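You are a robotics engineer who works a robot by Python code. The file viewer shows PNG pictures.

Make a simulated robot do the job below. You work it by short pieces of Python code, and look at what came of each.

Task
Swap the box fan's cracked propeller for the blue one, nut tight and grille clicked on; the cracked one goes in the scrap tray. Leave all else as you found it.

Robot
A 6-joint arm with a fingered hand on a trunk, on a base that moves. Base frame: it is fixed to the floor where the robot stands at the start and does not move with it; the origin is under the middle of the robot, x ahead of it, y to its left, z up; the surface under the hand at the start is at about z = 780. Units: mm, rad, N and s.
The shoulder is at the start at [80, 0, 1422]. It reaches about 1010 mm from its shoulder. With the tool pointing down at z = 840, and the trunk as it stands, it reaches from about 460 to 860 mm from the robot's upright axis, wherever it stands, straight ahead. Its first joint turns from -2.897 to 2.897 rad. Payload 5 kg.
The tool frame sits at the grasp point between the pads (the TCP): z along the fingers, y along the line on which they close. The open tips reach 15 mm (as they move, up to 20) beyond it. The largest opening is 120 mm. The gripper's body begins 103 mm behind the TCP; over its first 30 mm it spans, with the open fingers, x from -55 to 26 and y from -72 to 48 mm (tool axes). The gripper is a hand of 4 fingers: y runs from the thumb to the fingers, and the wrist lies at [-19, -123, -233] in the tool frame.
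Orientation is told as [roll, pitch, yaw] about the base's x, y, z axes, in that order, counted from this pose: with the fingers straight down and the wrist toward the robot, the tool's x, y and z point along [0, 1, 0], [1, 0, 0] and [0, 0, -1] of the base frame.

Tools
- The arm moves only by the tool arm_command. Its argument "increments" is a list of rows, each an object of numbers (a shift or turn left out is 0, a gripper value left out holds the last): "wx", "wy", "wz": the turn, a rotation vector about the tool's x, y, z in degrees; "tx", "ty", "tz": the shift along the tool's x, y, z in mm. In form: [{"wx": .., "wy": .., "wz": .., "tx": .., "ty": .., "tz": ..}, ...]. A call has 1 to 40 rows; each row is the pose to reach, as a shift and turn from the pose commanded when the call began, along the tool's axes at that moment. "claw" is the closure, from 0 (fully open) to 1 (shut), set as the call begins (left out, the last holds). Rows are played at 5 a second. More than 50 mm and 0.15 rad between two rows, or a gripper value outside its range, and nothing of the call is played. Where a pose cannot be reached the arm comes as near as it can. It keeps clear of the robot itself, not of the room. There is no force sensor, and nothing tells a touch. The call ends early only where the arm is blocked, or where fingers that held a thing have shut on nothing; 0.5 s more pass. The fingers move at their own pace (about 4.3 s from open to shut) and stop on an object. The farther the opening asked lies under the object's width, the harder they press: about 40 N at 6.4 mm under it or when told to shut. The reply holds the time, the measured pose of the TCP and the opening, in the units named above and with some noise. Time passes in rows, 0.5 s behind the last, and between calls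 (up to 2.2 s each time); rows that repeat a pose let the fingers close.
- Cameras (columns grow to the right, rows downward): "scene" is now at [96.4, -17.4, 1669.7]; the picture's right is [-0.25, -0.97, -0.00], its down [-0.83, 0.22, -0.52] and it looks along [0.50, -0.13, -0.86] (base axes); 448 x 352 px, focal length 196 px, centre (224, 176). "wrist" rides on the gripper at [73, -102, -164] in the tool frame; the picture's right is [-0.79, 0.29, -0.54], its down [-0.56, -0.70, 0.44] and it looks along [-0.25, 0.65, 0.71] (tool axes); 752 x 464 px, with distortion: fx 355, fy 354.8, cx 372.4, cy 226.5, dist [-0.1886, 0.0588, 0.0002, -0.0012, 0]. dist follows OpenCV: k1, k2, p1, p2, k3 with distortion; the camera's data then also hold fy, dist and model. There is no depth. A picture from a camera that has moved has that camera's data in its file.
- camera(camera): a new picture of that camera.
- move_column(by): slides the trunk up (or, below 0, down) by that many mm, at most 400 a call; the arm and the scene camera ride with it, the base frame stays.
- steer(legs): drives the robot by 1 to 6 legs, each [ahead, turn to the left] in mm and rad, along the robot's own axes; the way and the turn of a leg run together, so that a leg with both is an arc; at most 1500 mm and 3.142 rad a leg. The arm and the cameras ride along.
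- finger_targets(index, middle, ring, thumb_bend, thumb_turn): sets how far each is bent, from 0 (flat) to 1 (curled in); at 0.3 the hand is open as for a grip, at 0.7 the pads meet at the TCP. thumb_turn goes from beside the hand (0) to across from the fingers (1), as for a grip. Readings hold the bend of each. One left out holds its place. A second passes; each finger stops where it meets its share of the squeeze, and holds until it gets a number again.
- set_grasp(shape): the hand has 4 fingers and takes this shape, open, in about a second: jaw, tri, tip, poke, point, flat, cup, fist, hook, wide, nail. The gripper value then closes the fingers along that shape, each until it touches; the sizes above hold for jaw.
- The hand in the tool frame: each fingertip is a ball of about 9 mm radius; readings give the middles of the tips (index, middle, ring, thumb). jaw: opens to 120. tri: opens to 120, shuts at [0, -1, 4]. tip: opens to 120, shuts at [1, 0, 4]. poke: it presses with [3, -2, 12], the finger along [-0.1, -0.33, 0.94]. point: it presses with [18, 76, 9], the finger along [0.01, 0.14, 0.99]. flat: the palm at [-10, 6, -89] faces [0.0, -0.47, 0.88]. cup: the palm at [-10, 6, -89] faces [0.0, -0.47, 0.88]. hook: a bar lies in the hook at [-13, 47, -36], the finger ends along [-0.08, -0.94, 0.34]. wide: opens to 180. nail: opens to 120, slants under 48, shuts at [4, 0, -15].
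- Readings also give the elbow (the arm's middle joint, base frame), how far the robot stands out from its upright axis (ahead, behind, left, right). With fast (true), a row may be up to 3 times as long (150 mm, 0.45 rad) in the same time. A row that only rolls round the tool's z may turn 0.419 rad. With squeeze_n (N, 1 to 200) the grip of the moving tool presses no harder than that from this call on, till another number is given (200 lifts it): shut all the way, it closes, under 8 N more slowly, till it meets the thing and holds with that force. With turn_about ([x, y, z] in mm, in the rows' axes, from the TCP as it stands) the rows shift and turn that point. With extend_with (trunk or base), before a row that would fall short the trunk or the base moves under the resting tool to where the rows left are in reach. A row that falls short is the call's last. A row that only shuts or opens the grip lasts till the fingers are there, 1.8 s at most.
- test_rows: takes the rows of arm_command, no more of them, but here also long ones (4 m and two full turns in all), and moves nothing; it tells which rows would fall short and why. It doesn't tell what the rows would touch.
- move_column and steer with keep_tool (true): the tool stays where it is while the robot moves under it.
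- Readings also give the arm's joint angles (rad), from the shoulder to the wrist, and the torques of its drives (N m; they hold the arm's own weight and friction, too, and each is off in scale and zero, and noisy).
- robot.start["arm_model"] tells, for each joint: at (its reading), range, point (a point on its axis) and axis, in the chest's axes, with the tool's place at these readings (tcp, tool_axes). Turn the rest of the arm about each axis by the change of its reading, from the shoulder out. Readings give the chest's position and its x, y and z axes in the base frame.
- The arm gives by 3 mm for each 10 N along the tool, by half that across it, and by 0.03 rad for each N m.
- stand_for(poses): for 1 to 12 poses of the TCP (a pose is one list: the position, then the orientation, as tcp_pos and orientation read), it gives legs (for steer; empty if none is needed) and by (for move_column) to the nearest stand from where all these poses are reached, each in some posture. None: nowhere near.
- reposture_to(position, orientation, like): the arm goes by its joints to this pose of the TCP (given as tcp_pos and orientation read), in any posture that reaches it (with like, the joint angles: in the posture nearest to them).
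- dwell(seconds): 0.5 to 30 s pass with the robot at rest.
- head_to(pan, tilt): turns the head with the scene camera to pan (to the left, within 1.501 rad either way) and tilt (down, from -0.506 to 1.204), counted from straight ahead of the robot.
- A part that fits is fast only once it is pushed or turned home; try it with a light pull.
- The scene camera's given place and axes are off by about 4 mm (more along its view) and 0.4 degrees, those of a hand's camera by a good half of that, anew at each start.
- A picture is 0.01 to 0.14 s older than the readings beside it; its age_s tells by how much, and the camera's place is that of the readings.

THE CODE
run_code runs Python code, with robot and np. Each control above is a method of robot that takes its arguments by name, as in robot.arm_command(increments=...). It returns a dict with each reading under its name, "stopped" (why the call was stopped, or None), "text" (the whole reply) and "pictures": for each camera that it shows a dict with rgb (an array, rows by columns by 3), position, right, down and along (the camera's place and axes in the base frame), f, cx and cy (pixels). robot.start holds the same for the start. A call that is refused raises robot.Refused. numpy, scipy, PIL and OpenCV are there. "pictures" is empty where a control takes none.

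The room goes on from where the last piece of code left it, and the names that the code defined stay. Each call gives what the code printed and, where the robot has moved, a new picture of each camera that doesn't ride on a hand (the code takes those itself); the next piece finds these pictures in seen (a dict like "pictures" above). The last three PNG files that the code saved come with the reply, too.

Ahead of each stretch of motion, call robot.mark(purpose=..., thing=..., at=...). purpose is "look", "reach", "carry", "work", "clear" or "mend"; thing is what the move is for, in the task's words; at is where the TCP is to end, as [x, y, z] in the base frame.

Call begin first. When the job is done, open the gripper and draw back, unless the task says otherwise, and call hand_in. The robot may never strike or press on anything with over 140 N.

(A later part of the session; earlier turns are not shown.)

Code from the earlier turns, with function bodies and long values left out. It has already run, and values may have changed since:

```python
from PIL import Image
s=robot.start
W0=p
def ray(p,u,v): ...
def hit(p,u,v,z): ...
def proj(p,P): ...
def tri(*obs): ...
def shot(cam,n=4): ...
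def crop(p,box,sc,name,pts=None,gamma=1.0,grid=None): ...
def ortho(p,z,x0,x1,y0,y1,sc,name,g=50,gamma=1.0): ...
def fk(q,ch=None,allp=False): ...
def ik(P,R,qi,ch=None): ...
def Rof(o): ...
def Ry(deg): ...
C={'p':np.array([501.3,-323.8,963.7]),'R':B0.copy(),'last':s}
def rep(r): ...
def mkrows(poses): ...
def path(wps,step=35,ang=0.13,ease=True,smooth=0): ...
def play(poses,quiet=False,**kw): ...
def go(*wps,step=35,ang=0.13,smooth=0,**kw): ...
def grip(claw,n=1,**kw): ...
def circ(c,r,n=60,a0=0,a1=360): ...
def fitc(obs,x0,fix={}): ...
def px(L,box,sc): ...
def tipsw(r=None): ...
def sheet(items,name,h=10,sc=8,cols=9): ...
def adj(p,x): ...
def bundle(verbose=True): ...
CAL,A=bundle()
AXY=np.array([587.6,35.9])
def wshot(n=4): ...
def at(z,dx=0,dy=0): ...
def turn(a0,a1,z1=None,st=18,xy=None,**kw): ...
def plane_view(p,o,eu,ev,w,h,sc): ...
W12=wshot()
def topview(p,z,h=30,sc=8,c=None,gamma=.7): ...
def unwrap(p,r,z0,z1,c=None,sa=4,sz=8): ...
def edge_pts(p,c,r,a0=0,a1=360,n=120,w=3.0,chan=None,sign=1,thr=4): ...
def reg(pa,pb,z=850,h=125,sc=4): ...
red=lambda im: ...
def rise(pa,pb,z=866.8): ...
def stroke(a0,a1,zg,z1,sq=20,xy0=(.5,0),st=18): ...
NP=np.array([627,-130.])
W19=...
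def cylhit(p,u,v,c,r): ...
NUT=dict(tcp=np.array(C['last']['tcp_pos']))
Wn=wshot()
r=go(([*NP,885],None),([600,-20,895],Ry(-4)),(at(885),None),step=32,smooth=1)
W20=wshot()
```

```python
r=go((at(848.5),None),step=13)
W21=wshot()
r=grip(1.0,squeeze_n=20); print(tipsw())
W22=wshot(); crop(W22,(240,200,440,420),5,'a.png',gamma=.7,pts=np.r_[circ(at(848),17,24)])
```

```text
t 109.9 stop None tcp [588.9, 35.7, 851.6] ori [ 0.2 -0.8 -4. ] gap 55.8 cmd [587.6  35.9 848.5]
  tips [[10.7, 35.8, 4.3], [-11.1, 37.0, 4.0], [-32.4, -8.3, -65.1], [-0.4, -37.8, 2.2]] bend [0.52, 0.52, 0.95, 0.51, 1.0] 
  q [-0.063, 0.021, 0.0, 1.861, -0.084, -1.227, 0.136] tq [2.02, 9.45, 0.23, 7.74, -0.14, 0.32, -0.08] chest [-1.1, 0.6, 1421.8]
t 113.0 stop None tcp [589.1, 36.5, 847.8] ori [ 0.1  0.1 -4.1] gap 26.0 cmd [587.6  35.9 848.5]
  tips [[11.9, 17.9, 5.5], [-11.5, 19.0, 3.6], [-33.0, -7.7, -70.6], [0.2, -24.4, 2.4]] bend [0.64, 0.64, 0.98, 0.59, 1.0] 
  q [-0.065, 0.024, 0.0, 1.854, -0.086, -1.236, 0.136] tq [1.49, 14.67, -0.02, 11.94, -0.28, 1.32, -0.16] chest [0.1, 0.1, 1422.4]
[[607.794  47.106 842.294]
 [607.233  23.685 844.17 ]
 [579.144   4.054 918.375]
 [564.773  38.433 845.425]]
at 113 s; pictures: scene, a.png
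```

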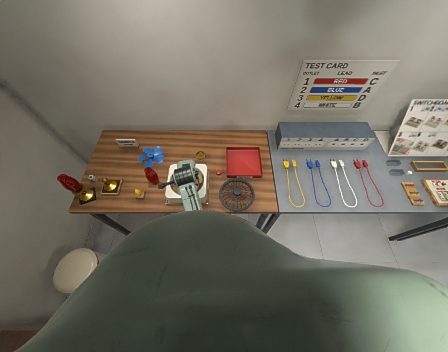

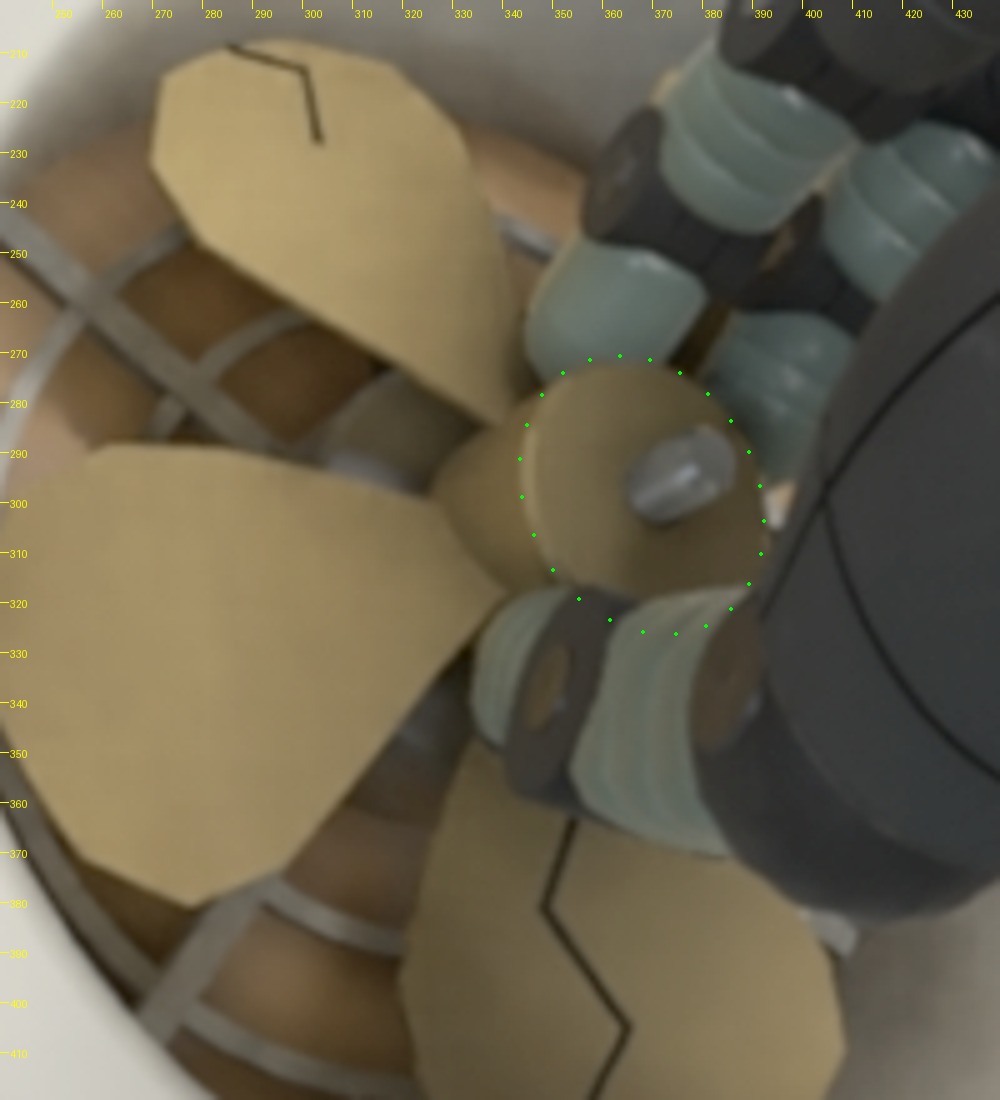

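```python
robot.mark(purpose='carry',thing='cracked propeller',at=[662,-275,810])
r=go((at(897,.7,.3),None),step=9); print(tipsw())
W23=wshot(); crop(W23,(200,180,460,440),4,'a.png',gamma=.7)
for k,o in dict(FL=[(A['W0'],191,182),(A['W5'],366,189.5)],FR=[(A['W0'],312,314),(A['W1'],456,460)],BL=[(A['W0'],301,122.5),(A['W7'],292.5,62),(A['W5'],439,123)],BR=[(A['W7'],374,48),(A['W1'],494,352)]).items(): print(k,tri(*o))
```

```text
t 114.9 stop None tcp [588.1, 37.2, 897.2] ori [ 0.1 -0.1 -4.1] gap 24.5 cmd [588.3  36.2 897. ]
  tips [[10.8, 17.7, 4.3], [-11.4, 18.8, 4.1], [-32.7, -4.5, -77.7], [-0.1, -25.3, 2.8]] bend [0.64, 0.64, 1.0, 0.59, 1.0] 
  q [-0.066, 0.056, 0.0, 1.962, -0.084, -1.375, 0.126] tq [-0.13, 16.09, 0.54, 13.85, -0.17, 2.29, 0.07] chest [0.2, 0.0, 1422.5]
[[606.526  46.721 892.929]
 [606.048  24.499 893.107]
 [581.209   4.83  974.863]
 [562.86   38.898 894.375]]
FL (array([ 595.928, -167.094,  807.49 ]), [0.7, 0.7])
FR (array([ 544.746, -341.047,  813.171]), [2.1, 2.1])
BL (array([ 768.033, -214.076,  808.792]), [1.1, 1.9, 1.9])
BR (array([ 722.218, -391.888,  807.507]), [0.0, 0.0])
at 115 s; pictures: scene, a.png
```

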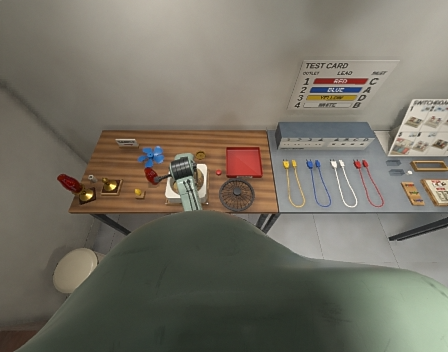

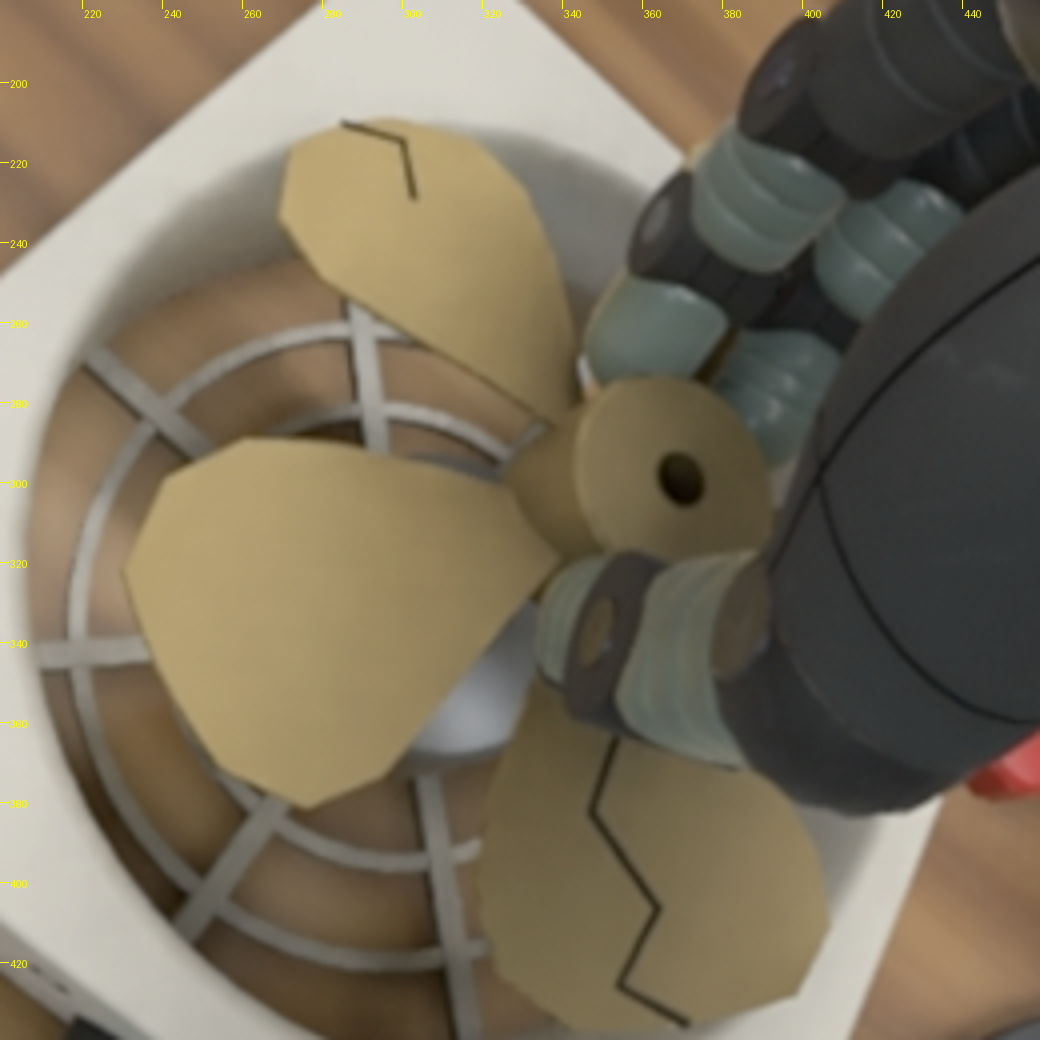

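```python
r=go(([622,-120,905],Ry(-10)),([659,-279,890],Ry(-15)),([659,-279,820],None),step=32,smooth=1,quiet=True)
r=go(([659,-279,808.5],None),step=5)
W24=wshot(); crop(W24,(100,100,560,464),3,'a.png',gamma=.8)
```

```text
t 119.1 stop None tcp [658.3, -278.7, 808.3] ori [ -0.1  -0.1 -15. ] gap 24.3 cmd [ 659.  -279.   808.5]
  tips [[12.3, 18.3, 4.7], [-11.9, 17.3, 3.7], [-32.7, -4.5, -77.7], [-0.1, -25.3, 2.8]] bend [0.64, 0.64, 1.0, 0.59, 1.0] 
  q [0.529, 0.374, 0.0, 1.264, 0.187, -1.016, -0.316] tq [0.45, 25.83, 0.07, 12.44, 0.44, 2.29, 0.06] chest [0.0, -0.1, 1422.5]
at 119 s; pictures: scene, a.png
```

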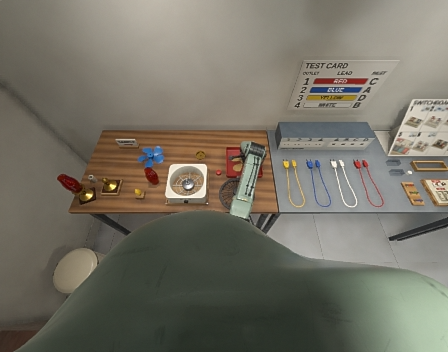

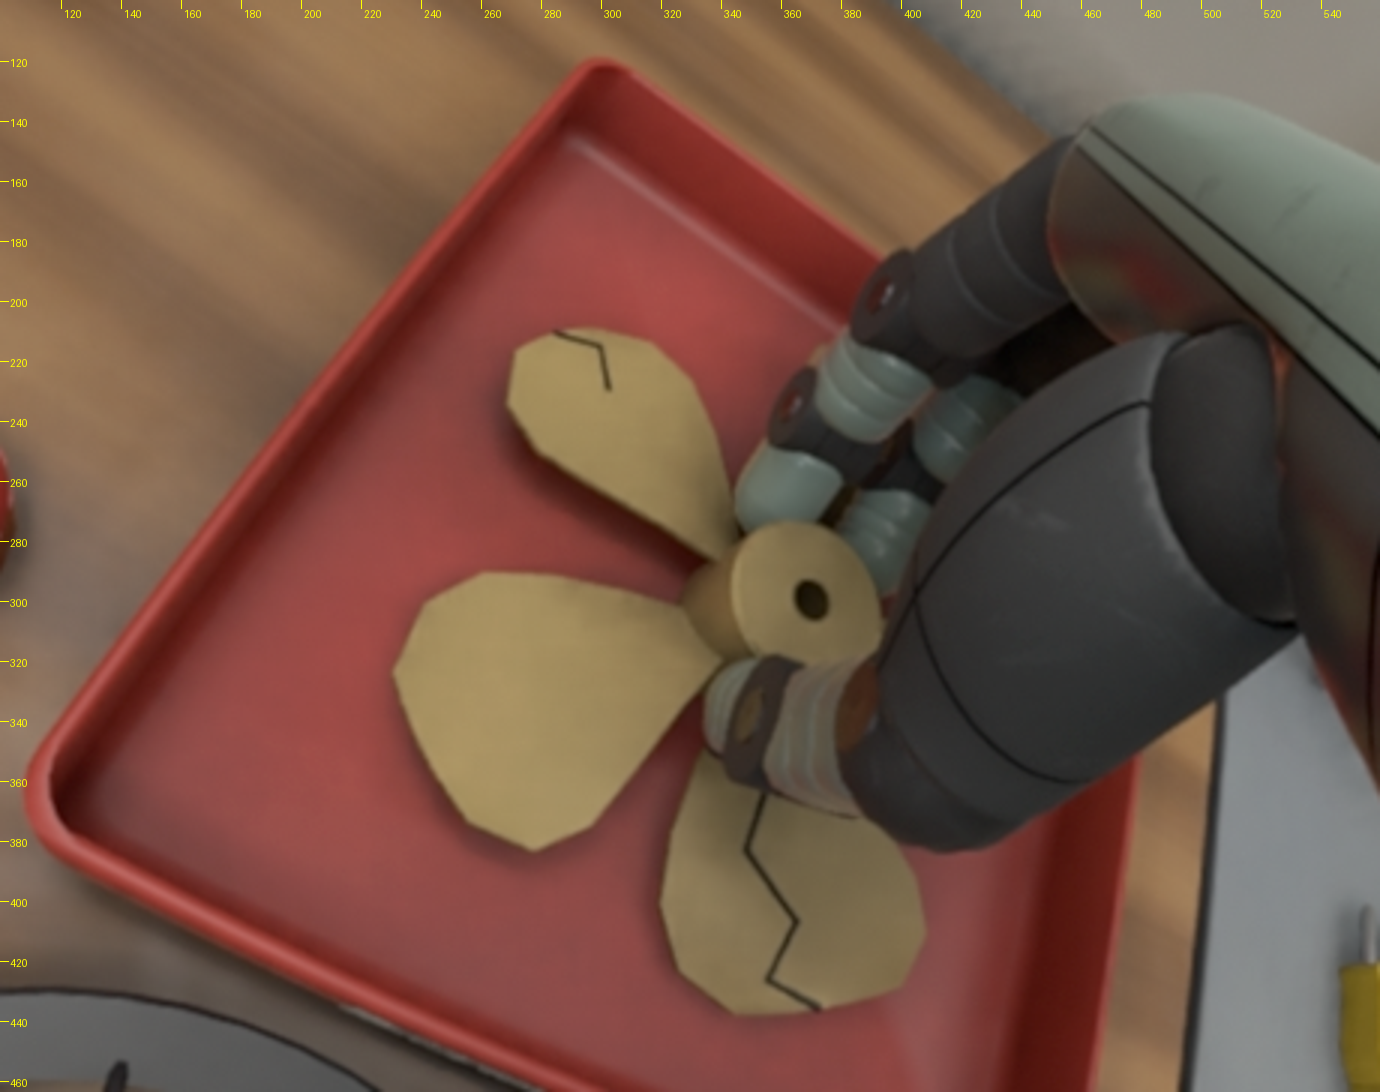

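```python
BP=np.array([822.6,207.6])
print([cylhit(A['W1'],*uv,BP,17) for uv in[(179,81),(194,85),(183,90)]])
for yaw in(15,25,32):
  for z in(807,850,930):
    q,e=ik(np.array([*BP,z]),Ry(yaw),C['last']['joint angles']); print(yaw,z,q,round(e,1),fk(q,allp=True)[2][3])
ps=path([([659,-279,880],None),([640,-60,925],Ry(5)),([780,90,925],Ry(25)),([*BP,880],Ry(32)),([*BP,807],None)],step=38,smooth=1)
print(robot.test_rows(increments=mkrows(ps))['text'])
print('chim',tri((A['W1'],97,75),(A['W2'],186.5,101.5),(A['W6'],159,41)))
```

```text
[(177.2, 796.7), (-109.9, 795.9), (-155.1, 785.0)]
15 807 [-0.245  0.942  0.     0.208  0.021 -0.504 -0.032] 0.2 [ 422.859   85.697 1213.976]
15 850 [-0.245  0.779  0.     0.68   0.014 -0.813 -0.023] 0.0 [ 385.38    76.315 1159.346]
15 930 [-0.245  0.747  0.     0.976  0.012 -1.078 -0.019] 0.0 [ 377.252   74.279 1149.659]
25 807 [-0.214  0.943  0.     0.208  0.263 -0.52  -0.407] 4.3 [ 425.459   75.169 1214.211]
25 850 [-0.213  0.812  0.     0.616  0.187 -0.802 -0.31 ] 0.0 [ 395.994   68.319 1169.872]
25 930 [-0.213  0.769  0.     0.935  0.153 -1.075 -0.253] 0.0 [ 385.089   65.956 1156.238]
32 807 [-0.195  0.944  0.     0.208  0.403 -0.55  -0.639] 8.8 [ 427.021   68.732 1214.587]
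32 850 [-0.192  0.856  0.     0.528  0.307 -0.795 -0.516] 0.0 [ 407.891   63.802 1184.236]
32 930 [-0.192  0.794  0.     0.887  0.247 -1.081 -0.416] 0.0 [ 392.842   60.869 1164.125]
would fall short: row 20 (row 20: the arm is stretched; short by 22.0 mm and 0.0 rad; the last pose is in reach with the trunk moved by -50.0 mm; with extend_with the robot looks for a place from which the rows are in reach)
fingertips at the last pose, as now bent (base frame): [[831.0, 227.0, 802.0], [843.0, 207.0, 803.0], [835.0, 177.0, 885.0], [801.0, 194.0, 804.0]]
chim (array([659.5  , 201.603, 896.457]), [0.6, 0.4, 0.3])
at 119 s; pictures: scene
```

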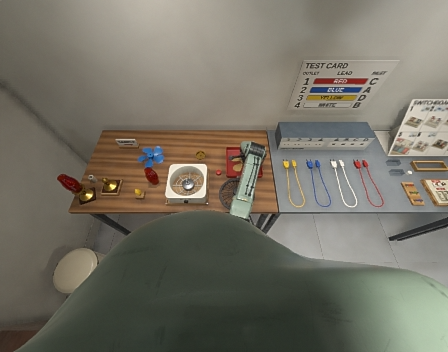

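```python
robot.mark(purpose='clear',thing='cracked propeller',at=[659,-279,870])
r=grip(0.6,quiet=True); print(r['finger_gap'])
robot.mark(purpose='reach',thing='blue propeller',at=[*BP,807])
r=go(([659,-275,870],None),([640,-60,915],Ry(5)),step=38,smooth=1)
W25=wshot(); crop(W25,(0,0,752,464),2,'a.png',gamma=.8,pts=[at(822),at(848),at(859)])
r=go(([780,100,925],Ry(24)),([*BP,915],Ry(30)),step=38,smooth=1)
```

```text
55.6
t 123.2 stop None tcp [640.4, -60.2, 915.5] ori [-0.1 -0.1  4.7] gap 48.1 cmd [640. -60. 915.]
  tips [[12.0, 32.5, 4.2], [-12.0, 33.1, 4.6], [-33.2, -7.8, -64.9], [0.2, -33.5, 3.1]] bend [0.54, 0.54, 0.95, 0.53, 1.0] 
  q [0.199, 0.218, 0.0, 1.812, 0.168, -1.405, -0.257] tq [1.65, 22.26, -0.03, 12.61, 0.61, 2.11, 0.0] chest [-0.1, 0.2, 1422.5]
t 125.8 stop None tcp [821.6, 207.6, 913.7] ori [ 0.1 -0.1 29.8] gap 48.1 cmd [822.6 207.6 915. ]
  tips [[12.0, 32.5, 4.2], [-12.0, 33.1, 4.6], [-33.2, -7.8, -64.9], [0.2, -33.5, 3.1]] bend [0.54, 0.54, 0.95, 0.53, 1.0] 
  q [-0.199, 0.789, 0.0, 0.848, 0.227, -1.028, -0.377] tq [0.16, 35.87, -0.23, 13.67, 0.77, 2.27, 0.04] chest [-0.3, -0.3, 1422.5]
at 126 s; pictures: scene, a.png
```

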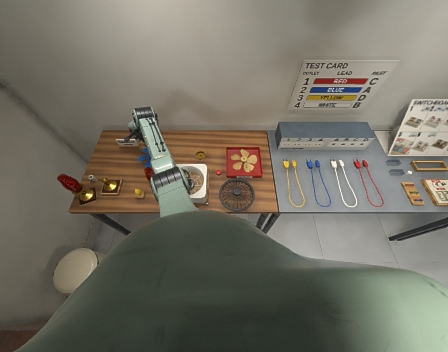

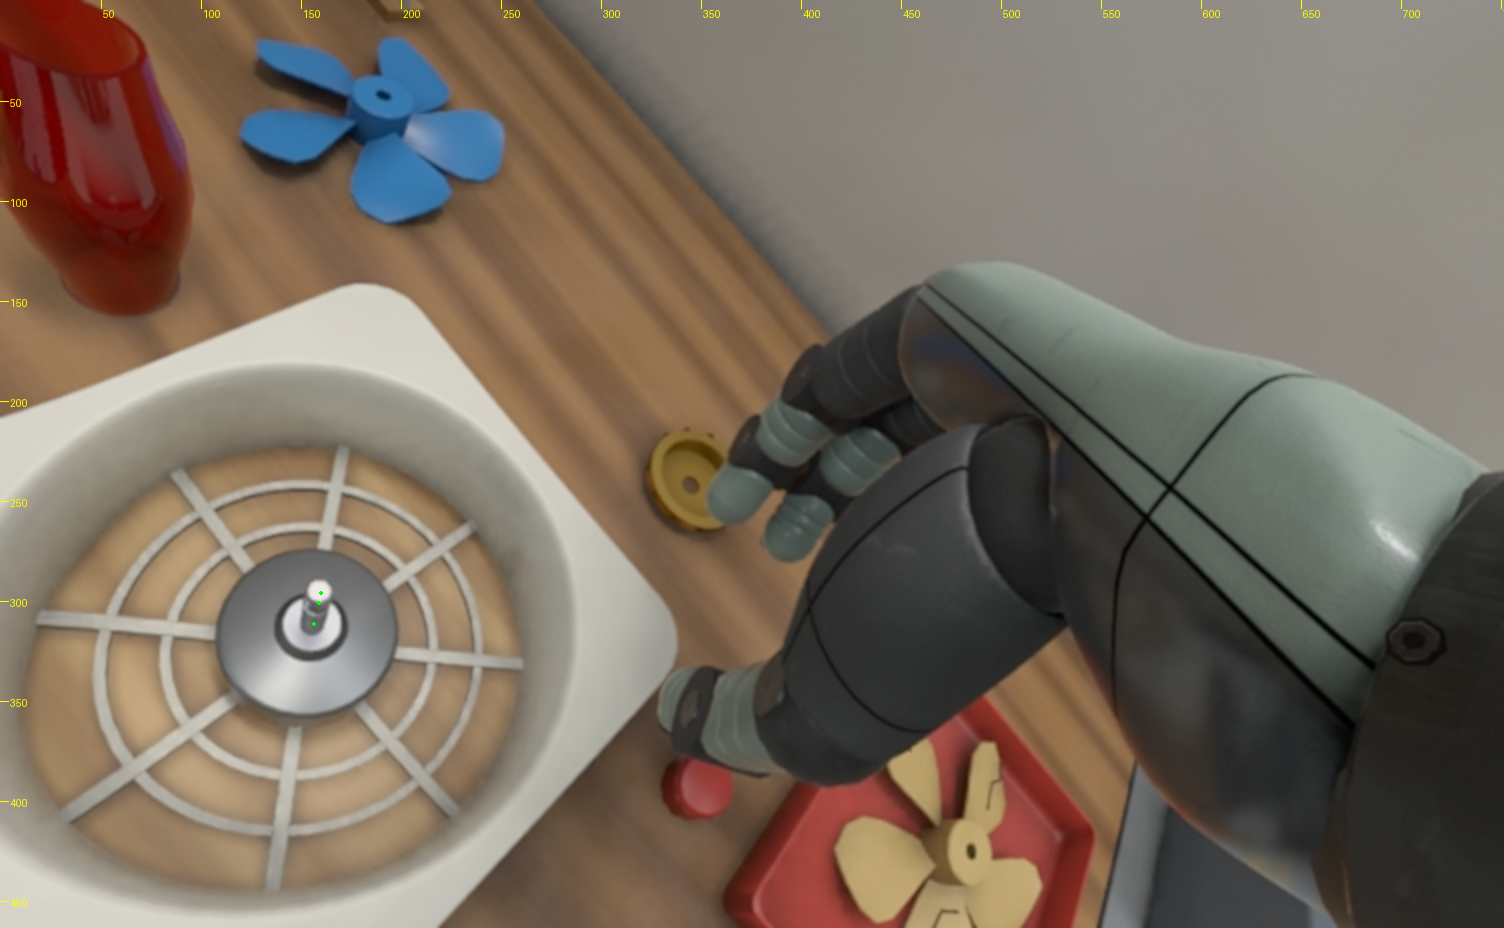

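```python
W26=wshot()
z0=C['last']['chest position'][2]
r=robot.move_column(by=-70); C['p']=C['p']+[0,0,-70]; rep(r)
W27=wshot(); crop(W27,(0,0,752,464),2,'a.png',gamma=.8)
crop(W27,(280,260,400,380),8,'b.png',gamma=.8,pts=np.r_[circ([*BP,807.4],17,24),[[*BP,807.4]]])
sheet([('26',W26,proj(W26,[*BP,807.4])[0]),('27',W27,proj(W27,[*BP,807.4])[0]),('25',W25,proj(W25,[*BP,807.4])[0]),('sh',W25,proj(W25,at(859))[0]),('sh20',W20,proj(W20,at(859))[0]),('sh21',W21,proj(W21,at(859))[0]),('sh22',W22,proj(W22,at(859))[0])],'c.png',h=20,sc=8,cols=4)
```

```text
t 127.2 stop None tcp [821.5, 207.8, 842.7] ori [ 0.1 -0.1 29.8] gap 48.1 cmd [822.6 207.6 845. ]
  tips [[12.0, 32.5, 4.2], [-12.0, 33.1, 4.6], [-33.2, -7.8, -64.9], [0.2, -33.5, 3.1]] bend [0.54, 0.54, 0.95, 0.53, 1.0] 
  q [-0.197, 0.787, 0.0, 0.852, 0.227, -1.028, -0.379] tq [0.31, 36.67, -0.11, 13.1, 0.67, 2.28, -0.03] chest [-0.0, 0.7, 1352.4]
at 127 s; pictures: scene, a.png, b.png, c.png
```

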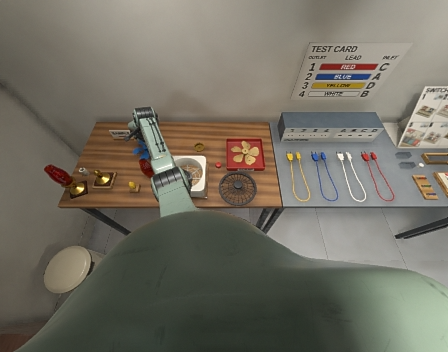

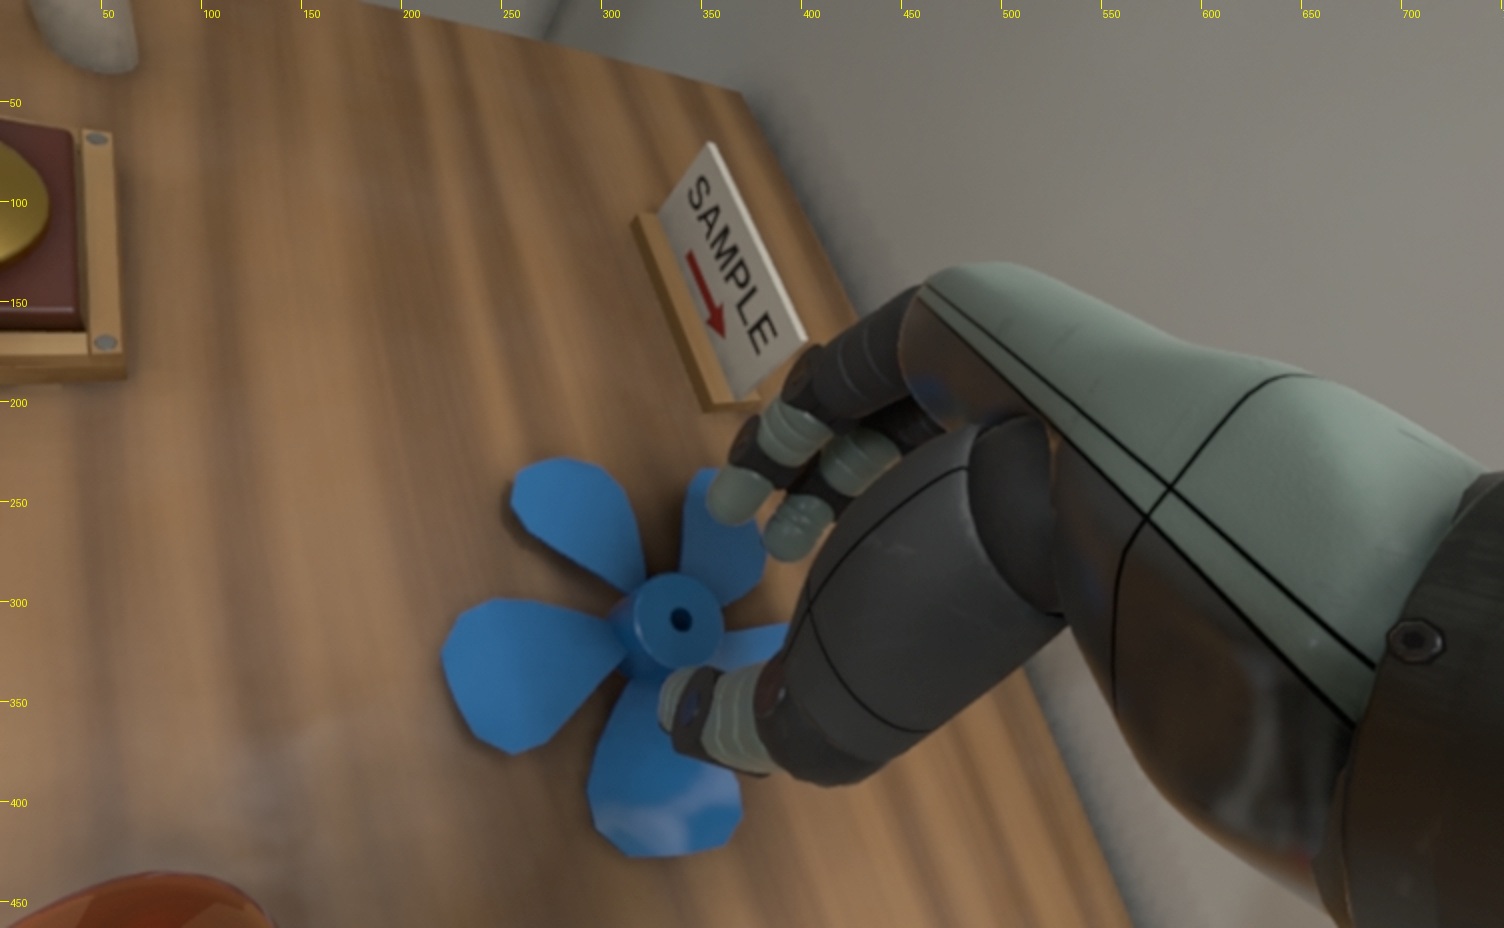

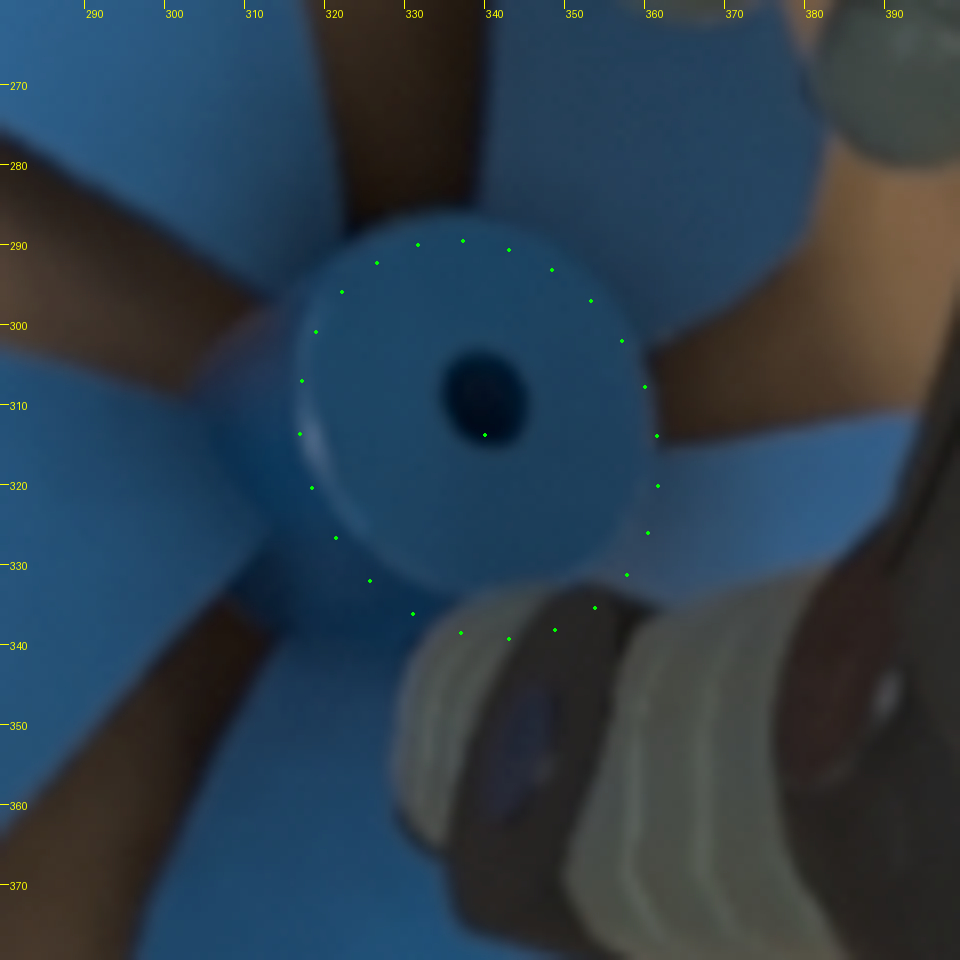

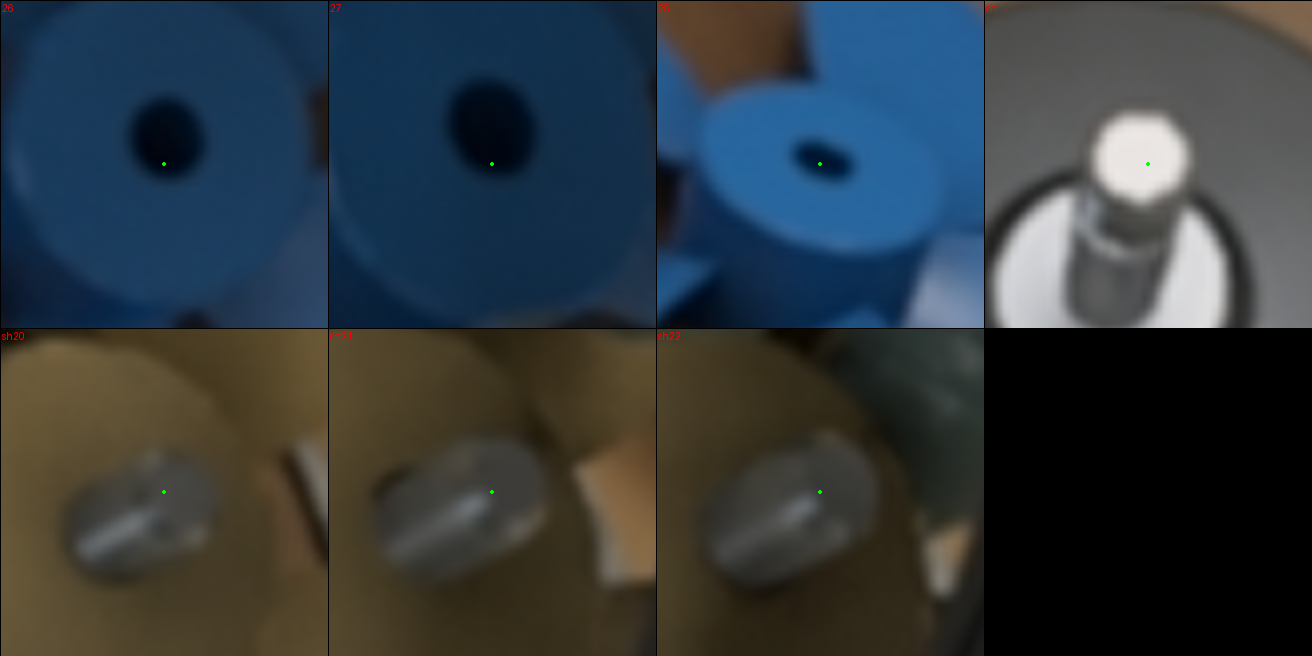

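```python
b=[*BP,807.4]
ob=[(W26,*(proj(W26,b)[0]+[.4,-3.1])),(W27,*(proj(W27,b)[0]+[0,-4.4])),(W25,*(proj(W25,b)[0]+[.4,-.4])),(A['W6'],240,49.5),(A['W1'],189,70.1),(A['W2'],257.5,85.5)]
X,e=tri(*ob);print(X,e)
BP=hit(W27,ob[1][1],ob[1][2],806.7)[:2];print(BP)
SH,e=tri((W25,*(proj(W25,at(859))[0]+[-.9,-.8])),(W20,*(proj(W20,at(859))[0]+[1.4,.2])),(W21,*(proj(W21,at(859))[0]+[1,-1.2])),(W22,*(proj(W22,at(859))[0]+[1.5,-1.2])));print(SH,e)
r=go(([*(BP+[.6,0]),808.5],None),step=12,claw=0.63)
W28=wshot(2)
r=grip(1.0,squeeze_n=20); print(tipsw())
W29=wshot(); crop(W29,(240,200,440,420),5,'a.png',gamma=.7,pts=np.r_[circ([*BP,806.7],17,24)])
```

```text
[826.053 209.359 804.573] [0.3, 0.6, 0.5, 0.4, 0.1, 0.9]
[824.904 209.984]
[587.091  36.298 861.27 ] [0.0, 0.5, 0.3, 0.2]
t 128.5 stop None tcp [825.5, 209.9, 809.1] ori [ 0.1 -0.2 29.8] gap 43.7 cmd [825.5 210.  808.5]
  tips [[11.5, 31.1, 3.4], [-12.0, 32.4, 4.5], [-32.6, -8.2, -66.2], [0.3, -33.0, 4.1]] bend [0.56, 0.55, 0.95, 0.56, 1.0] 
  q [-0.201, 0.82, 0.0, 0.682, 0.25, -0.894, -0.415] tq [1.46, 33.61, 0.19, 11.66, 0.48, 1.79, -0.06] chest [0.1, 0.7, 1352.5]
t 130.2 stop None tcp [824.0, 211.0, 807.4] ori [ 0.1 -0.1 29.8] gap 26.6 cmd [825.5 210.  808.5]
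  tips [[12.0, 23.5, 3.9], [-10.7, 22.9, 3.8], [-33.2, -7.8, -71.5], [0.0, -21.2, 2.7]] bend [0.61, 0.61, 0.99, 0.62, 1.0] 
  q [-0.201, 0.819, 0.0, 0.681, 0.248, -0.892, -0.414] tq [1.29, 37.41, 0.05, 13.15, 0.63, 2.17, 0.02] chest [0.4, 0.8, 1352.5]
[[838.433 233.096 803.536]
 [849.191 213.098 803.612]
 [833.701 178.215 878.859]
 [805.603 200.47  804.679]]
at 130 s; pictures: scene, a.png
```

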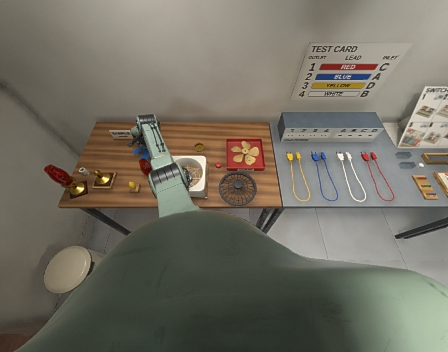

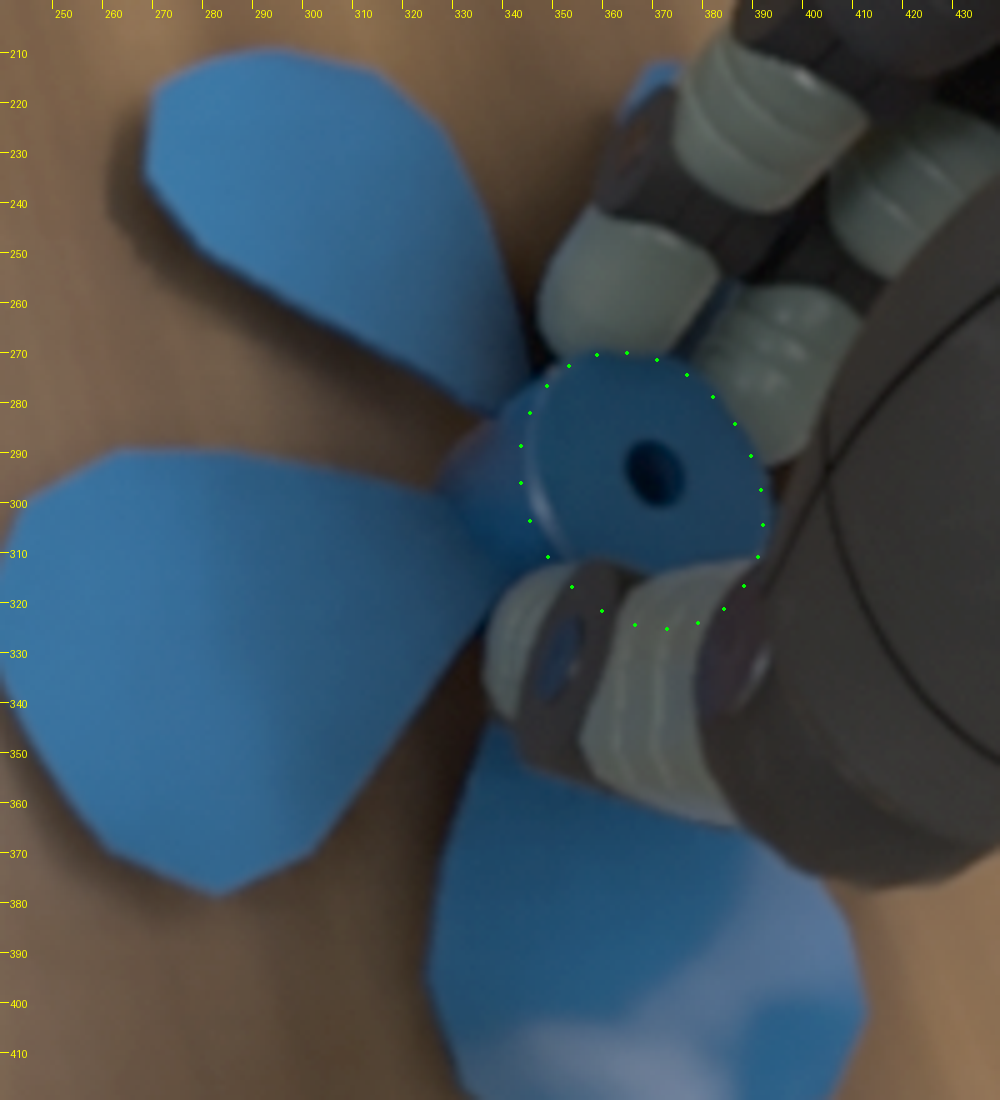

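```python
robot.mark(purpose='carry',thing='blue propeller',at=at(849))
r=robot.move_column(by=70); C['p']=C['p']+[0,0,70]; rep(r)
W30=wshot(); crop(W30,(200,180,460,440),4,'a.png',gamma=.7)
```

```text
t 131.6 stop None tcp [824.3, 211.0, 877.1] ori [ 0.1 -0.1 29.8] gap 26.5 cmd [825.5 210.  878.5]
  tips [[11.3, 22.8, 5.3], [-11.8, 22.7, 4.0], [-32.2, -5.5, -77.5], [-0.1, -20.1, 3.1]] bend [0.61, 0.61, 1.0, 0.62, 1.0] 
  q [-0.201, 0.824, 0.0, 0.67, 0.25, -0.887, -0.415] tq [1.0, 36.72, 0.47, 13.59, 0.58, 2.02, 0.05] chest [0.1, -0.4, 1421.3]
at 132 s; pictures: scene, a.png
```

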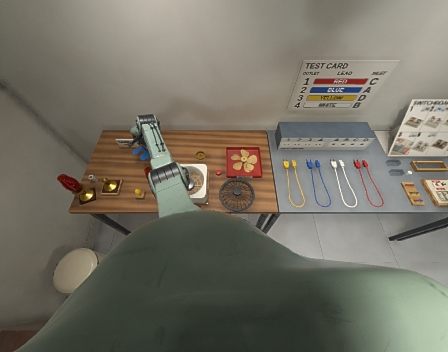

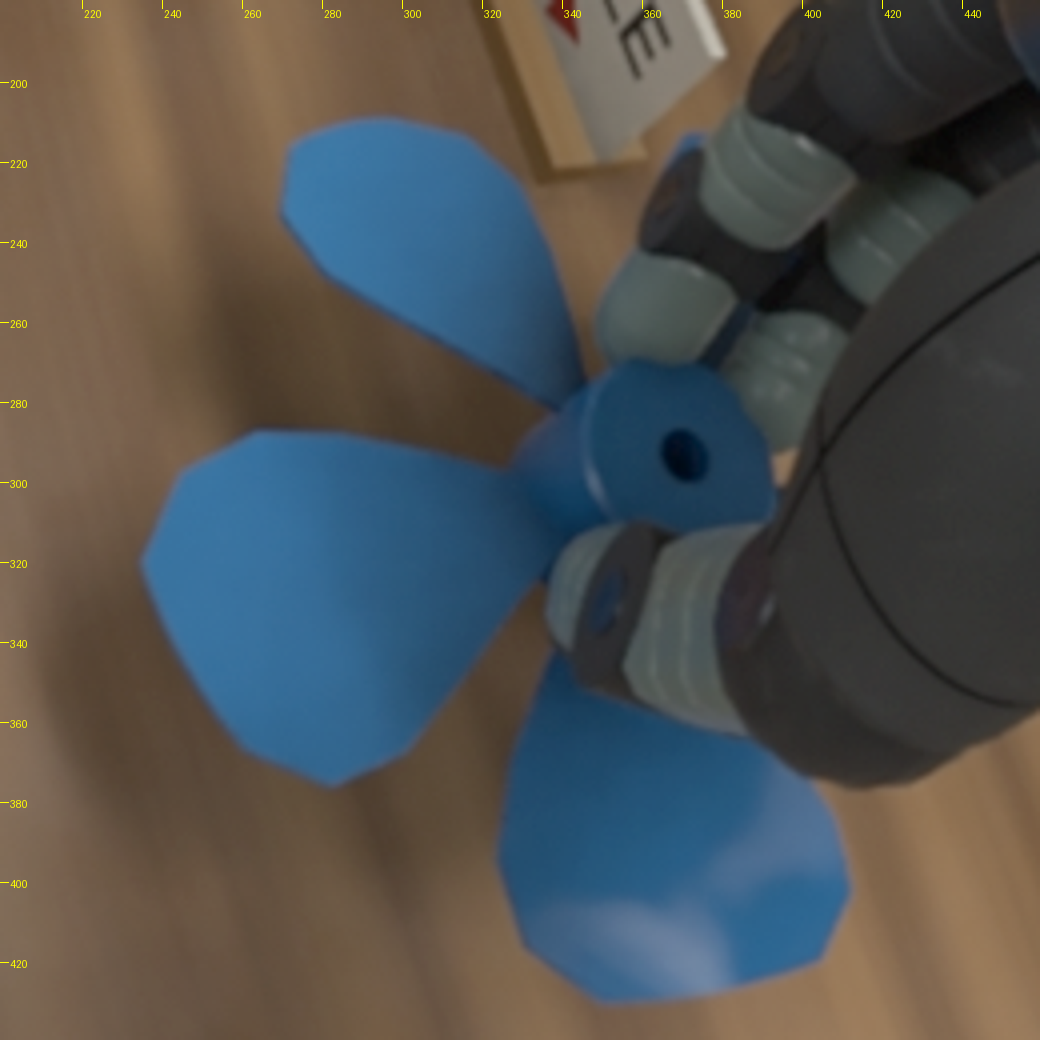

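```python
def toolcam():
    # hand camera in the tool frame, averaged over readings
    return adj(dict(position=np.array([73.,-102,-164]),right=None),CAL)
Rm=Rof(s['orientation']); 
TC=dict(W0); TC['position']=np.array([72.6,-101.9,-163.7])
for k in('right','down','along'): TC[k]=Rm.T@W0[k]
print(Rm.T@(W0['position']-s['tcp_pos']), Rof(C['last']['orientation']).T@(shot('wrist')['position']-C['last']['tcp_pos']))
TC=adj(TC,CAL)
def holec(p,u,v,h=9):
    g=p['rgb'].astype(float).sum(2)[v-h:v+h+1,u-h:u+h+1]; m=np.clip((np.median(g[[0,-1]])*.8-g),0,np.median(g[[0,-1]])*.25)
    Y,X=np.mgrid[v-h:v+h+1,u-h:u+h+1]; return (m*X).sum()/m.sum(),(m*Y).sum()/m.sum()
print(holec(W23,369,299),hit(TC,*holec(W23,369,299),0.3),holec(W30,370,293),hit(TC,*holec(W30,370,293),1.5))
off=hit(TC,*holec(W30,370,293),1.5)
SHX=np.array([587.4,36.1])
tgt=SHX-(Ry(-4)@off)[:2]; print(tgt)
r=go(([795,75,915],Ry(18)),([660,40,918],Ry(3)),([*tgt,912],Ry(-4)),([*tgt,895],None),step=26,smooth=1)
W31=wshot(); crop(W31,(260,230,430,400),6,'a.png',gamma=.7,pts=[[*SHX,861],[*SHX,822]])
```

```text
[  72.564 -101.8   -163.628] [  69.983 -102.056 -163.032]
(np.float64(370.11417178811826), np.float64(299.62997512437806)) [-1.351 -1.164  0.3  ] (np.float64(370.61153728137464), np.float64(293.66093893832465)) [-0.886  3.308  1.5  ]
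[584.162  37.214]
t 135.2 stop None tcp [583.5, 37.6, 893.7] ori [-0.3  0.1 -3.8] gap 26.5 cmd [584.2  37.2 895. ]
  tips [[11.3, 22.8, 5.3], [-11.8, 22.7, 4.0], [-32.2, -5.5, -77.5], [-0.1, -20.1, 3.1]] bend [0.61, 0.61, 1.0, 0.62, 1.0] 
  q [-0.07, 0.044, 0.0, 1.967, -0.086, -1.374, 0.126] tq [0.52, 17.82, 0.15, 13.09, 0.01, 2.24, 0.0] chest [-0.3, -0.6, 1421.3]
at 135 s; pictures: scene, a.png
```

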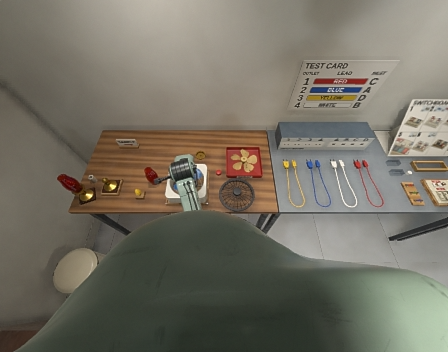

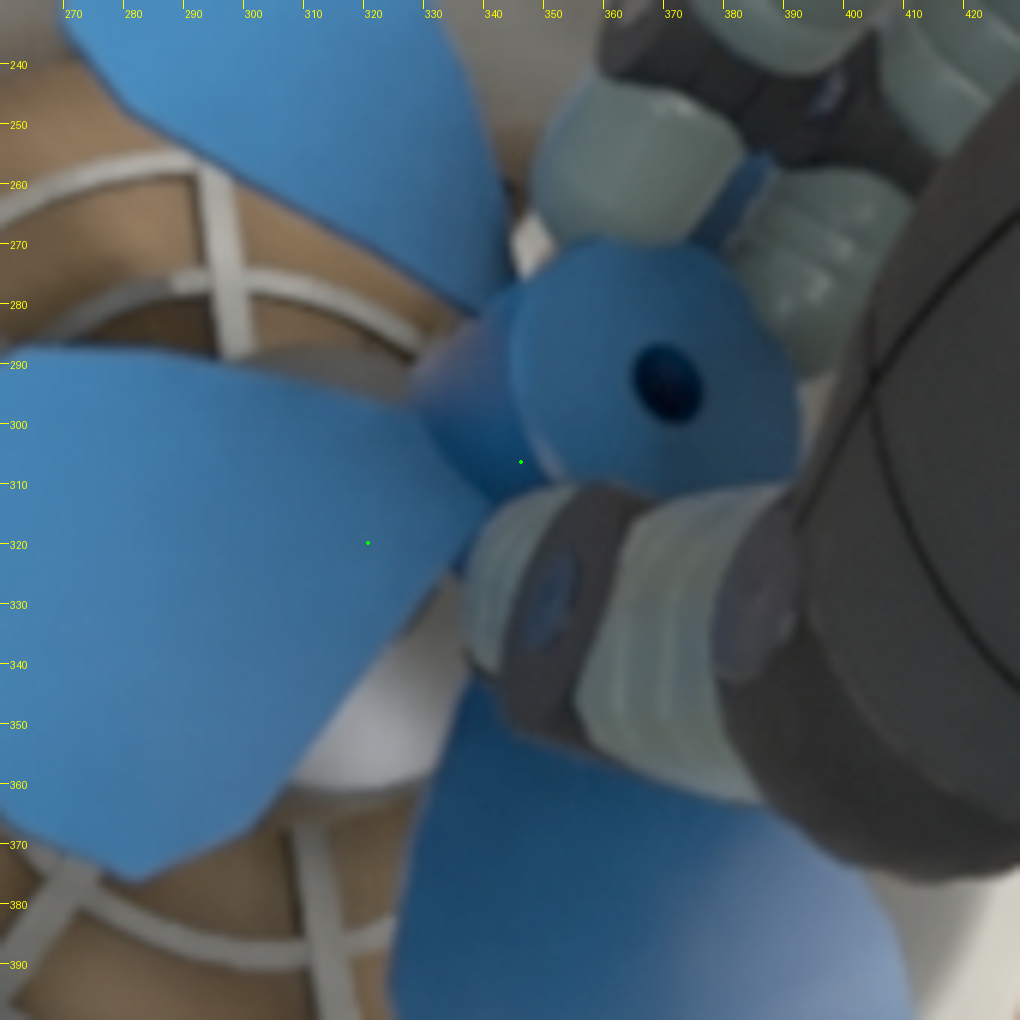

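```python
def opening(p,z=850):
    v=p['position'][:2]-AXY; a=np.degrees(np.arctan2(v[1],v[0]))
    e=edge_pts(p,at(z),83.5,a-150,a+80,115,4,lambda im:im[...,2],1,thr=10)
    x,sd=fitc([(p,e[:,:2])],[*AXY,z,84],{2:z}); return x,round(sd,2),len(e)
for n,p in[('20',W20),('22',W22),('23',W23),('31',W31)]: print(n,opening(p))
print('shaft20',hit(W20,*(proj(W20,at(859))[0]+[1.4,.2]),861),'shaft22',hit(W22,*(proj(W22,at(859))[0]+[1.5,-1.2]),861))
print('hole23',hit(W23,*holec(W23,369,299),897),'hole31',hit(W31,*holec(W31,370,293),C['last']['tcp_pos'][2]-1.3))
print(reg(W20,W31),reg(W23,W31))
```

```text
20 (array([587.92 ,  33.923, 850.   ,  84.354]), 0.64, 110)
22 (array([588.408,  34.461, 850.   ,  84.519]), 0.55, 104)
23 (array([587.662,  34.733, 850.   ,  84.225]), 0.81, 110)
31 (array([587.206,  35.117, 850.   ,  84.181]), 0.7, 110)
shaft20 [586.924  35.777 861.   ] shaft22 [587.506  36.23  861.   ]
hole23 [586.811  35.656 897.   ] hole31 [586.222  36.485 892.4  ]
(array([-0.849,  1.002]), 0.99211179937089) (array([-0.703,  0.134]), 0.9867598812997588)
at 135 s; pictures: none, as the robot has not moved
```

```python
r=go(([*tgt,880],None),step=4)
```

```text
t 136.4 stop None tcp [584.0, 38.2, 879.3] ori [-0.2  0.1 -3.8] gap 26.7 cmd [584.2  37.2 880. ]
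  tips [[11.1, 23.4, 4.0], [-11.8, 22.7, 4.0], [-32.2, -5.5, -77.5], [-0.1, -20.1, 3.1]] bend [0.61, 0.61, 1.0, 0.62, 1.0] 
  q [-0.07, 0.035, 0.0, 1.934, -0.086, -1.33, 0.127] tq [0.38, 14.93, 0.15, 13.79, -0.1, 1.74, -0.03] chest [-0.1, -0.5, 1421.3]
at 136 s; pictures: scene
```

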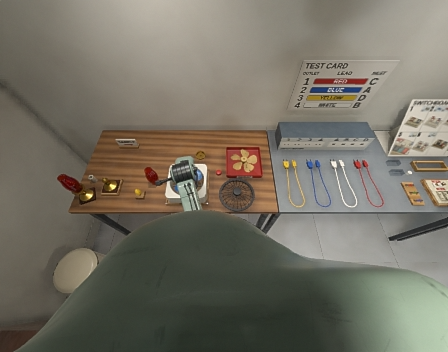

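```python
p=wshot(2); print(holec(p,370,293))
r=go(([*tgt,845.5],None),step=6)
W32=wshot(); crop(W32,(240,200,440,420),5,'a.png',gamma=.7,pts=np.r_[circ(at(848),17,24)])
```

```text
(np.float64(371.2318783874795), np.float64(294.055007857349))
t 137.9 stop None tcp [583.9, 35.6, 850.2] ori [-0.1 -0.3 -3.8] gap 26.8 cmd [584.2  37.2 845.5]
  tips [[11.4, 22.0, 3.5], [-11.8, 22.7, 4.0], [-32.2, -5.5, -77.5], [-0.1, -20.1, 3.1]] bend [0.61, 0.61, 1.0, 0.62, 1.0] 
  q [-0.07, 0.016, 0.0, 1.862, -0.089, -1.232, 0.138] tq [0.24, 9.66, 0.06, 6.77, 0.15, 0.14, -0.08] chest [-2.3, 0.1, 1422.9]
at 138 s; pictures: scene, a.png
```

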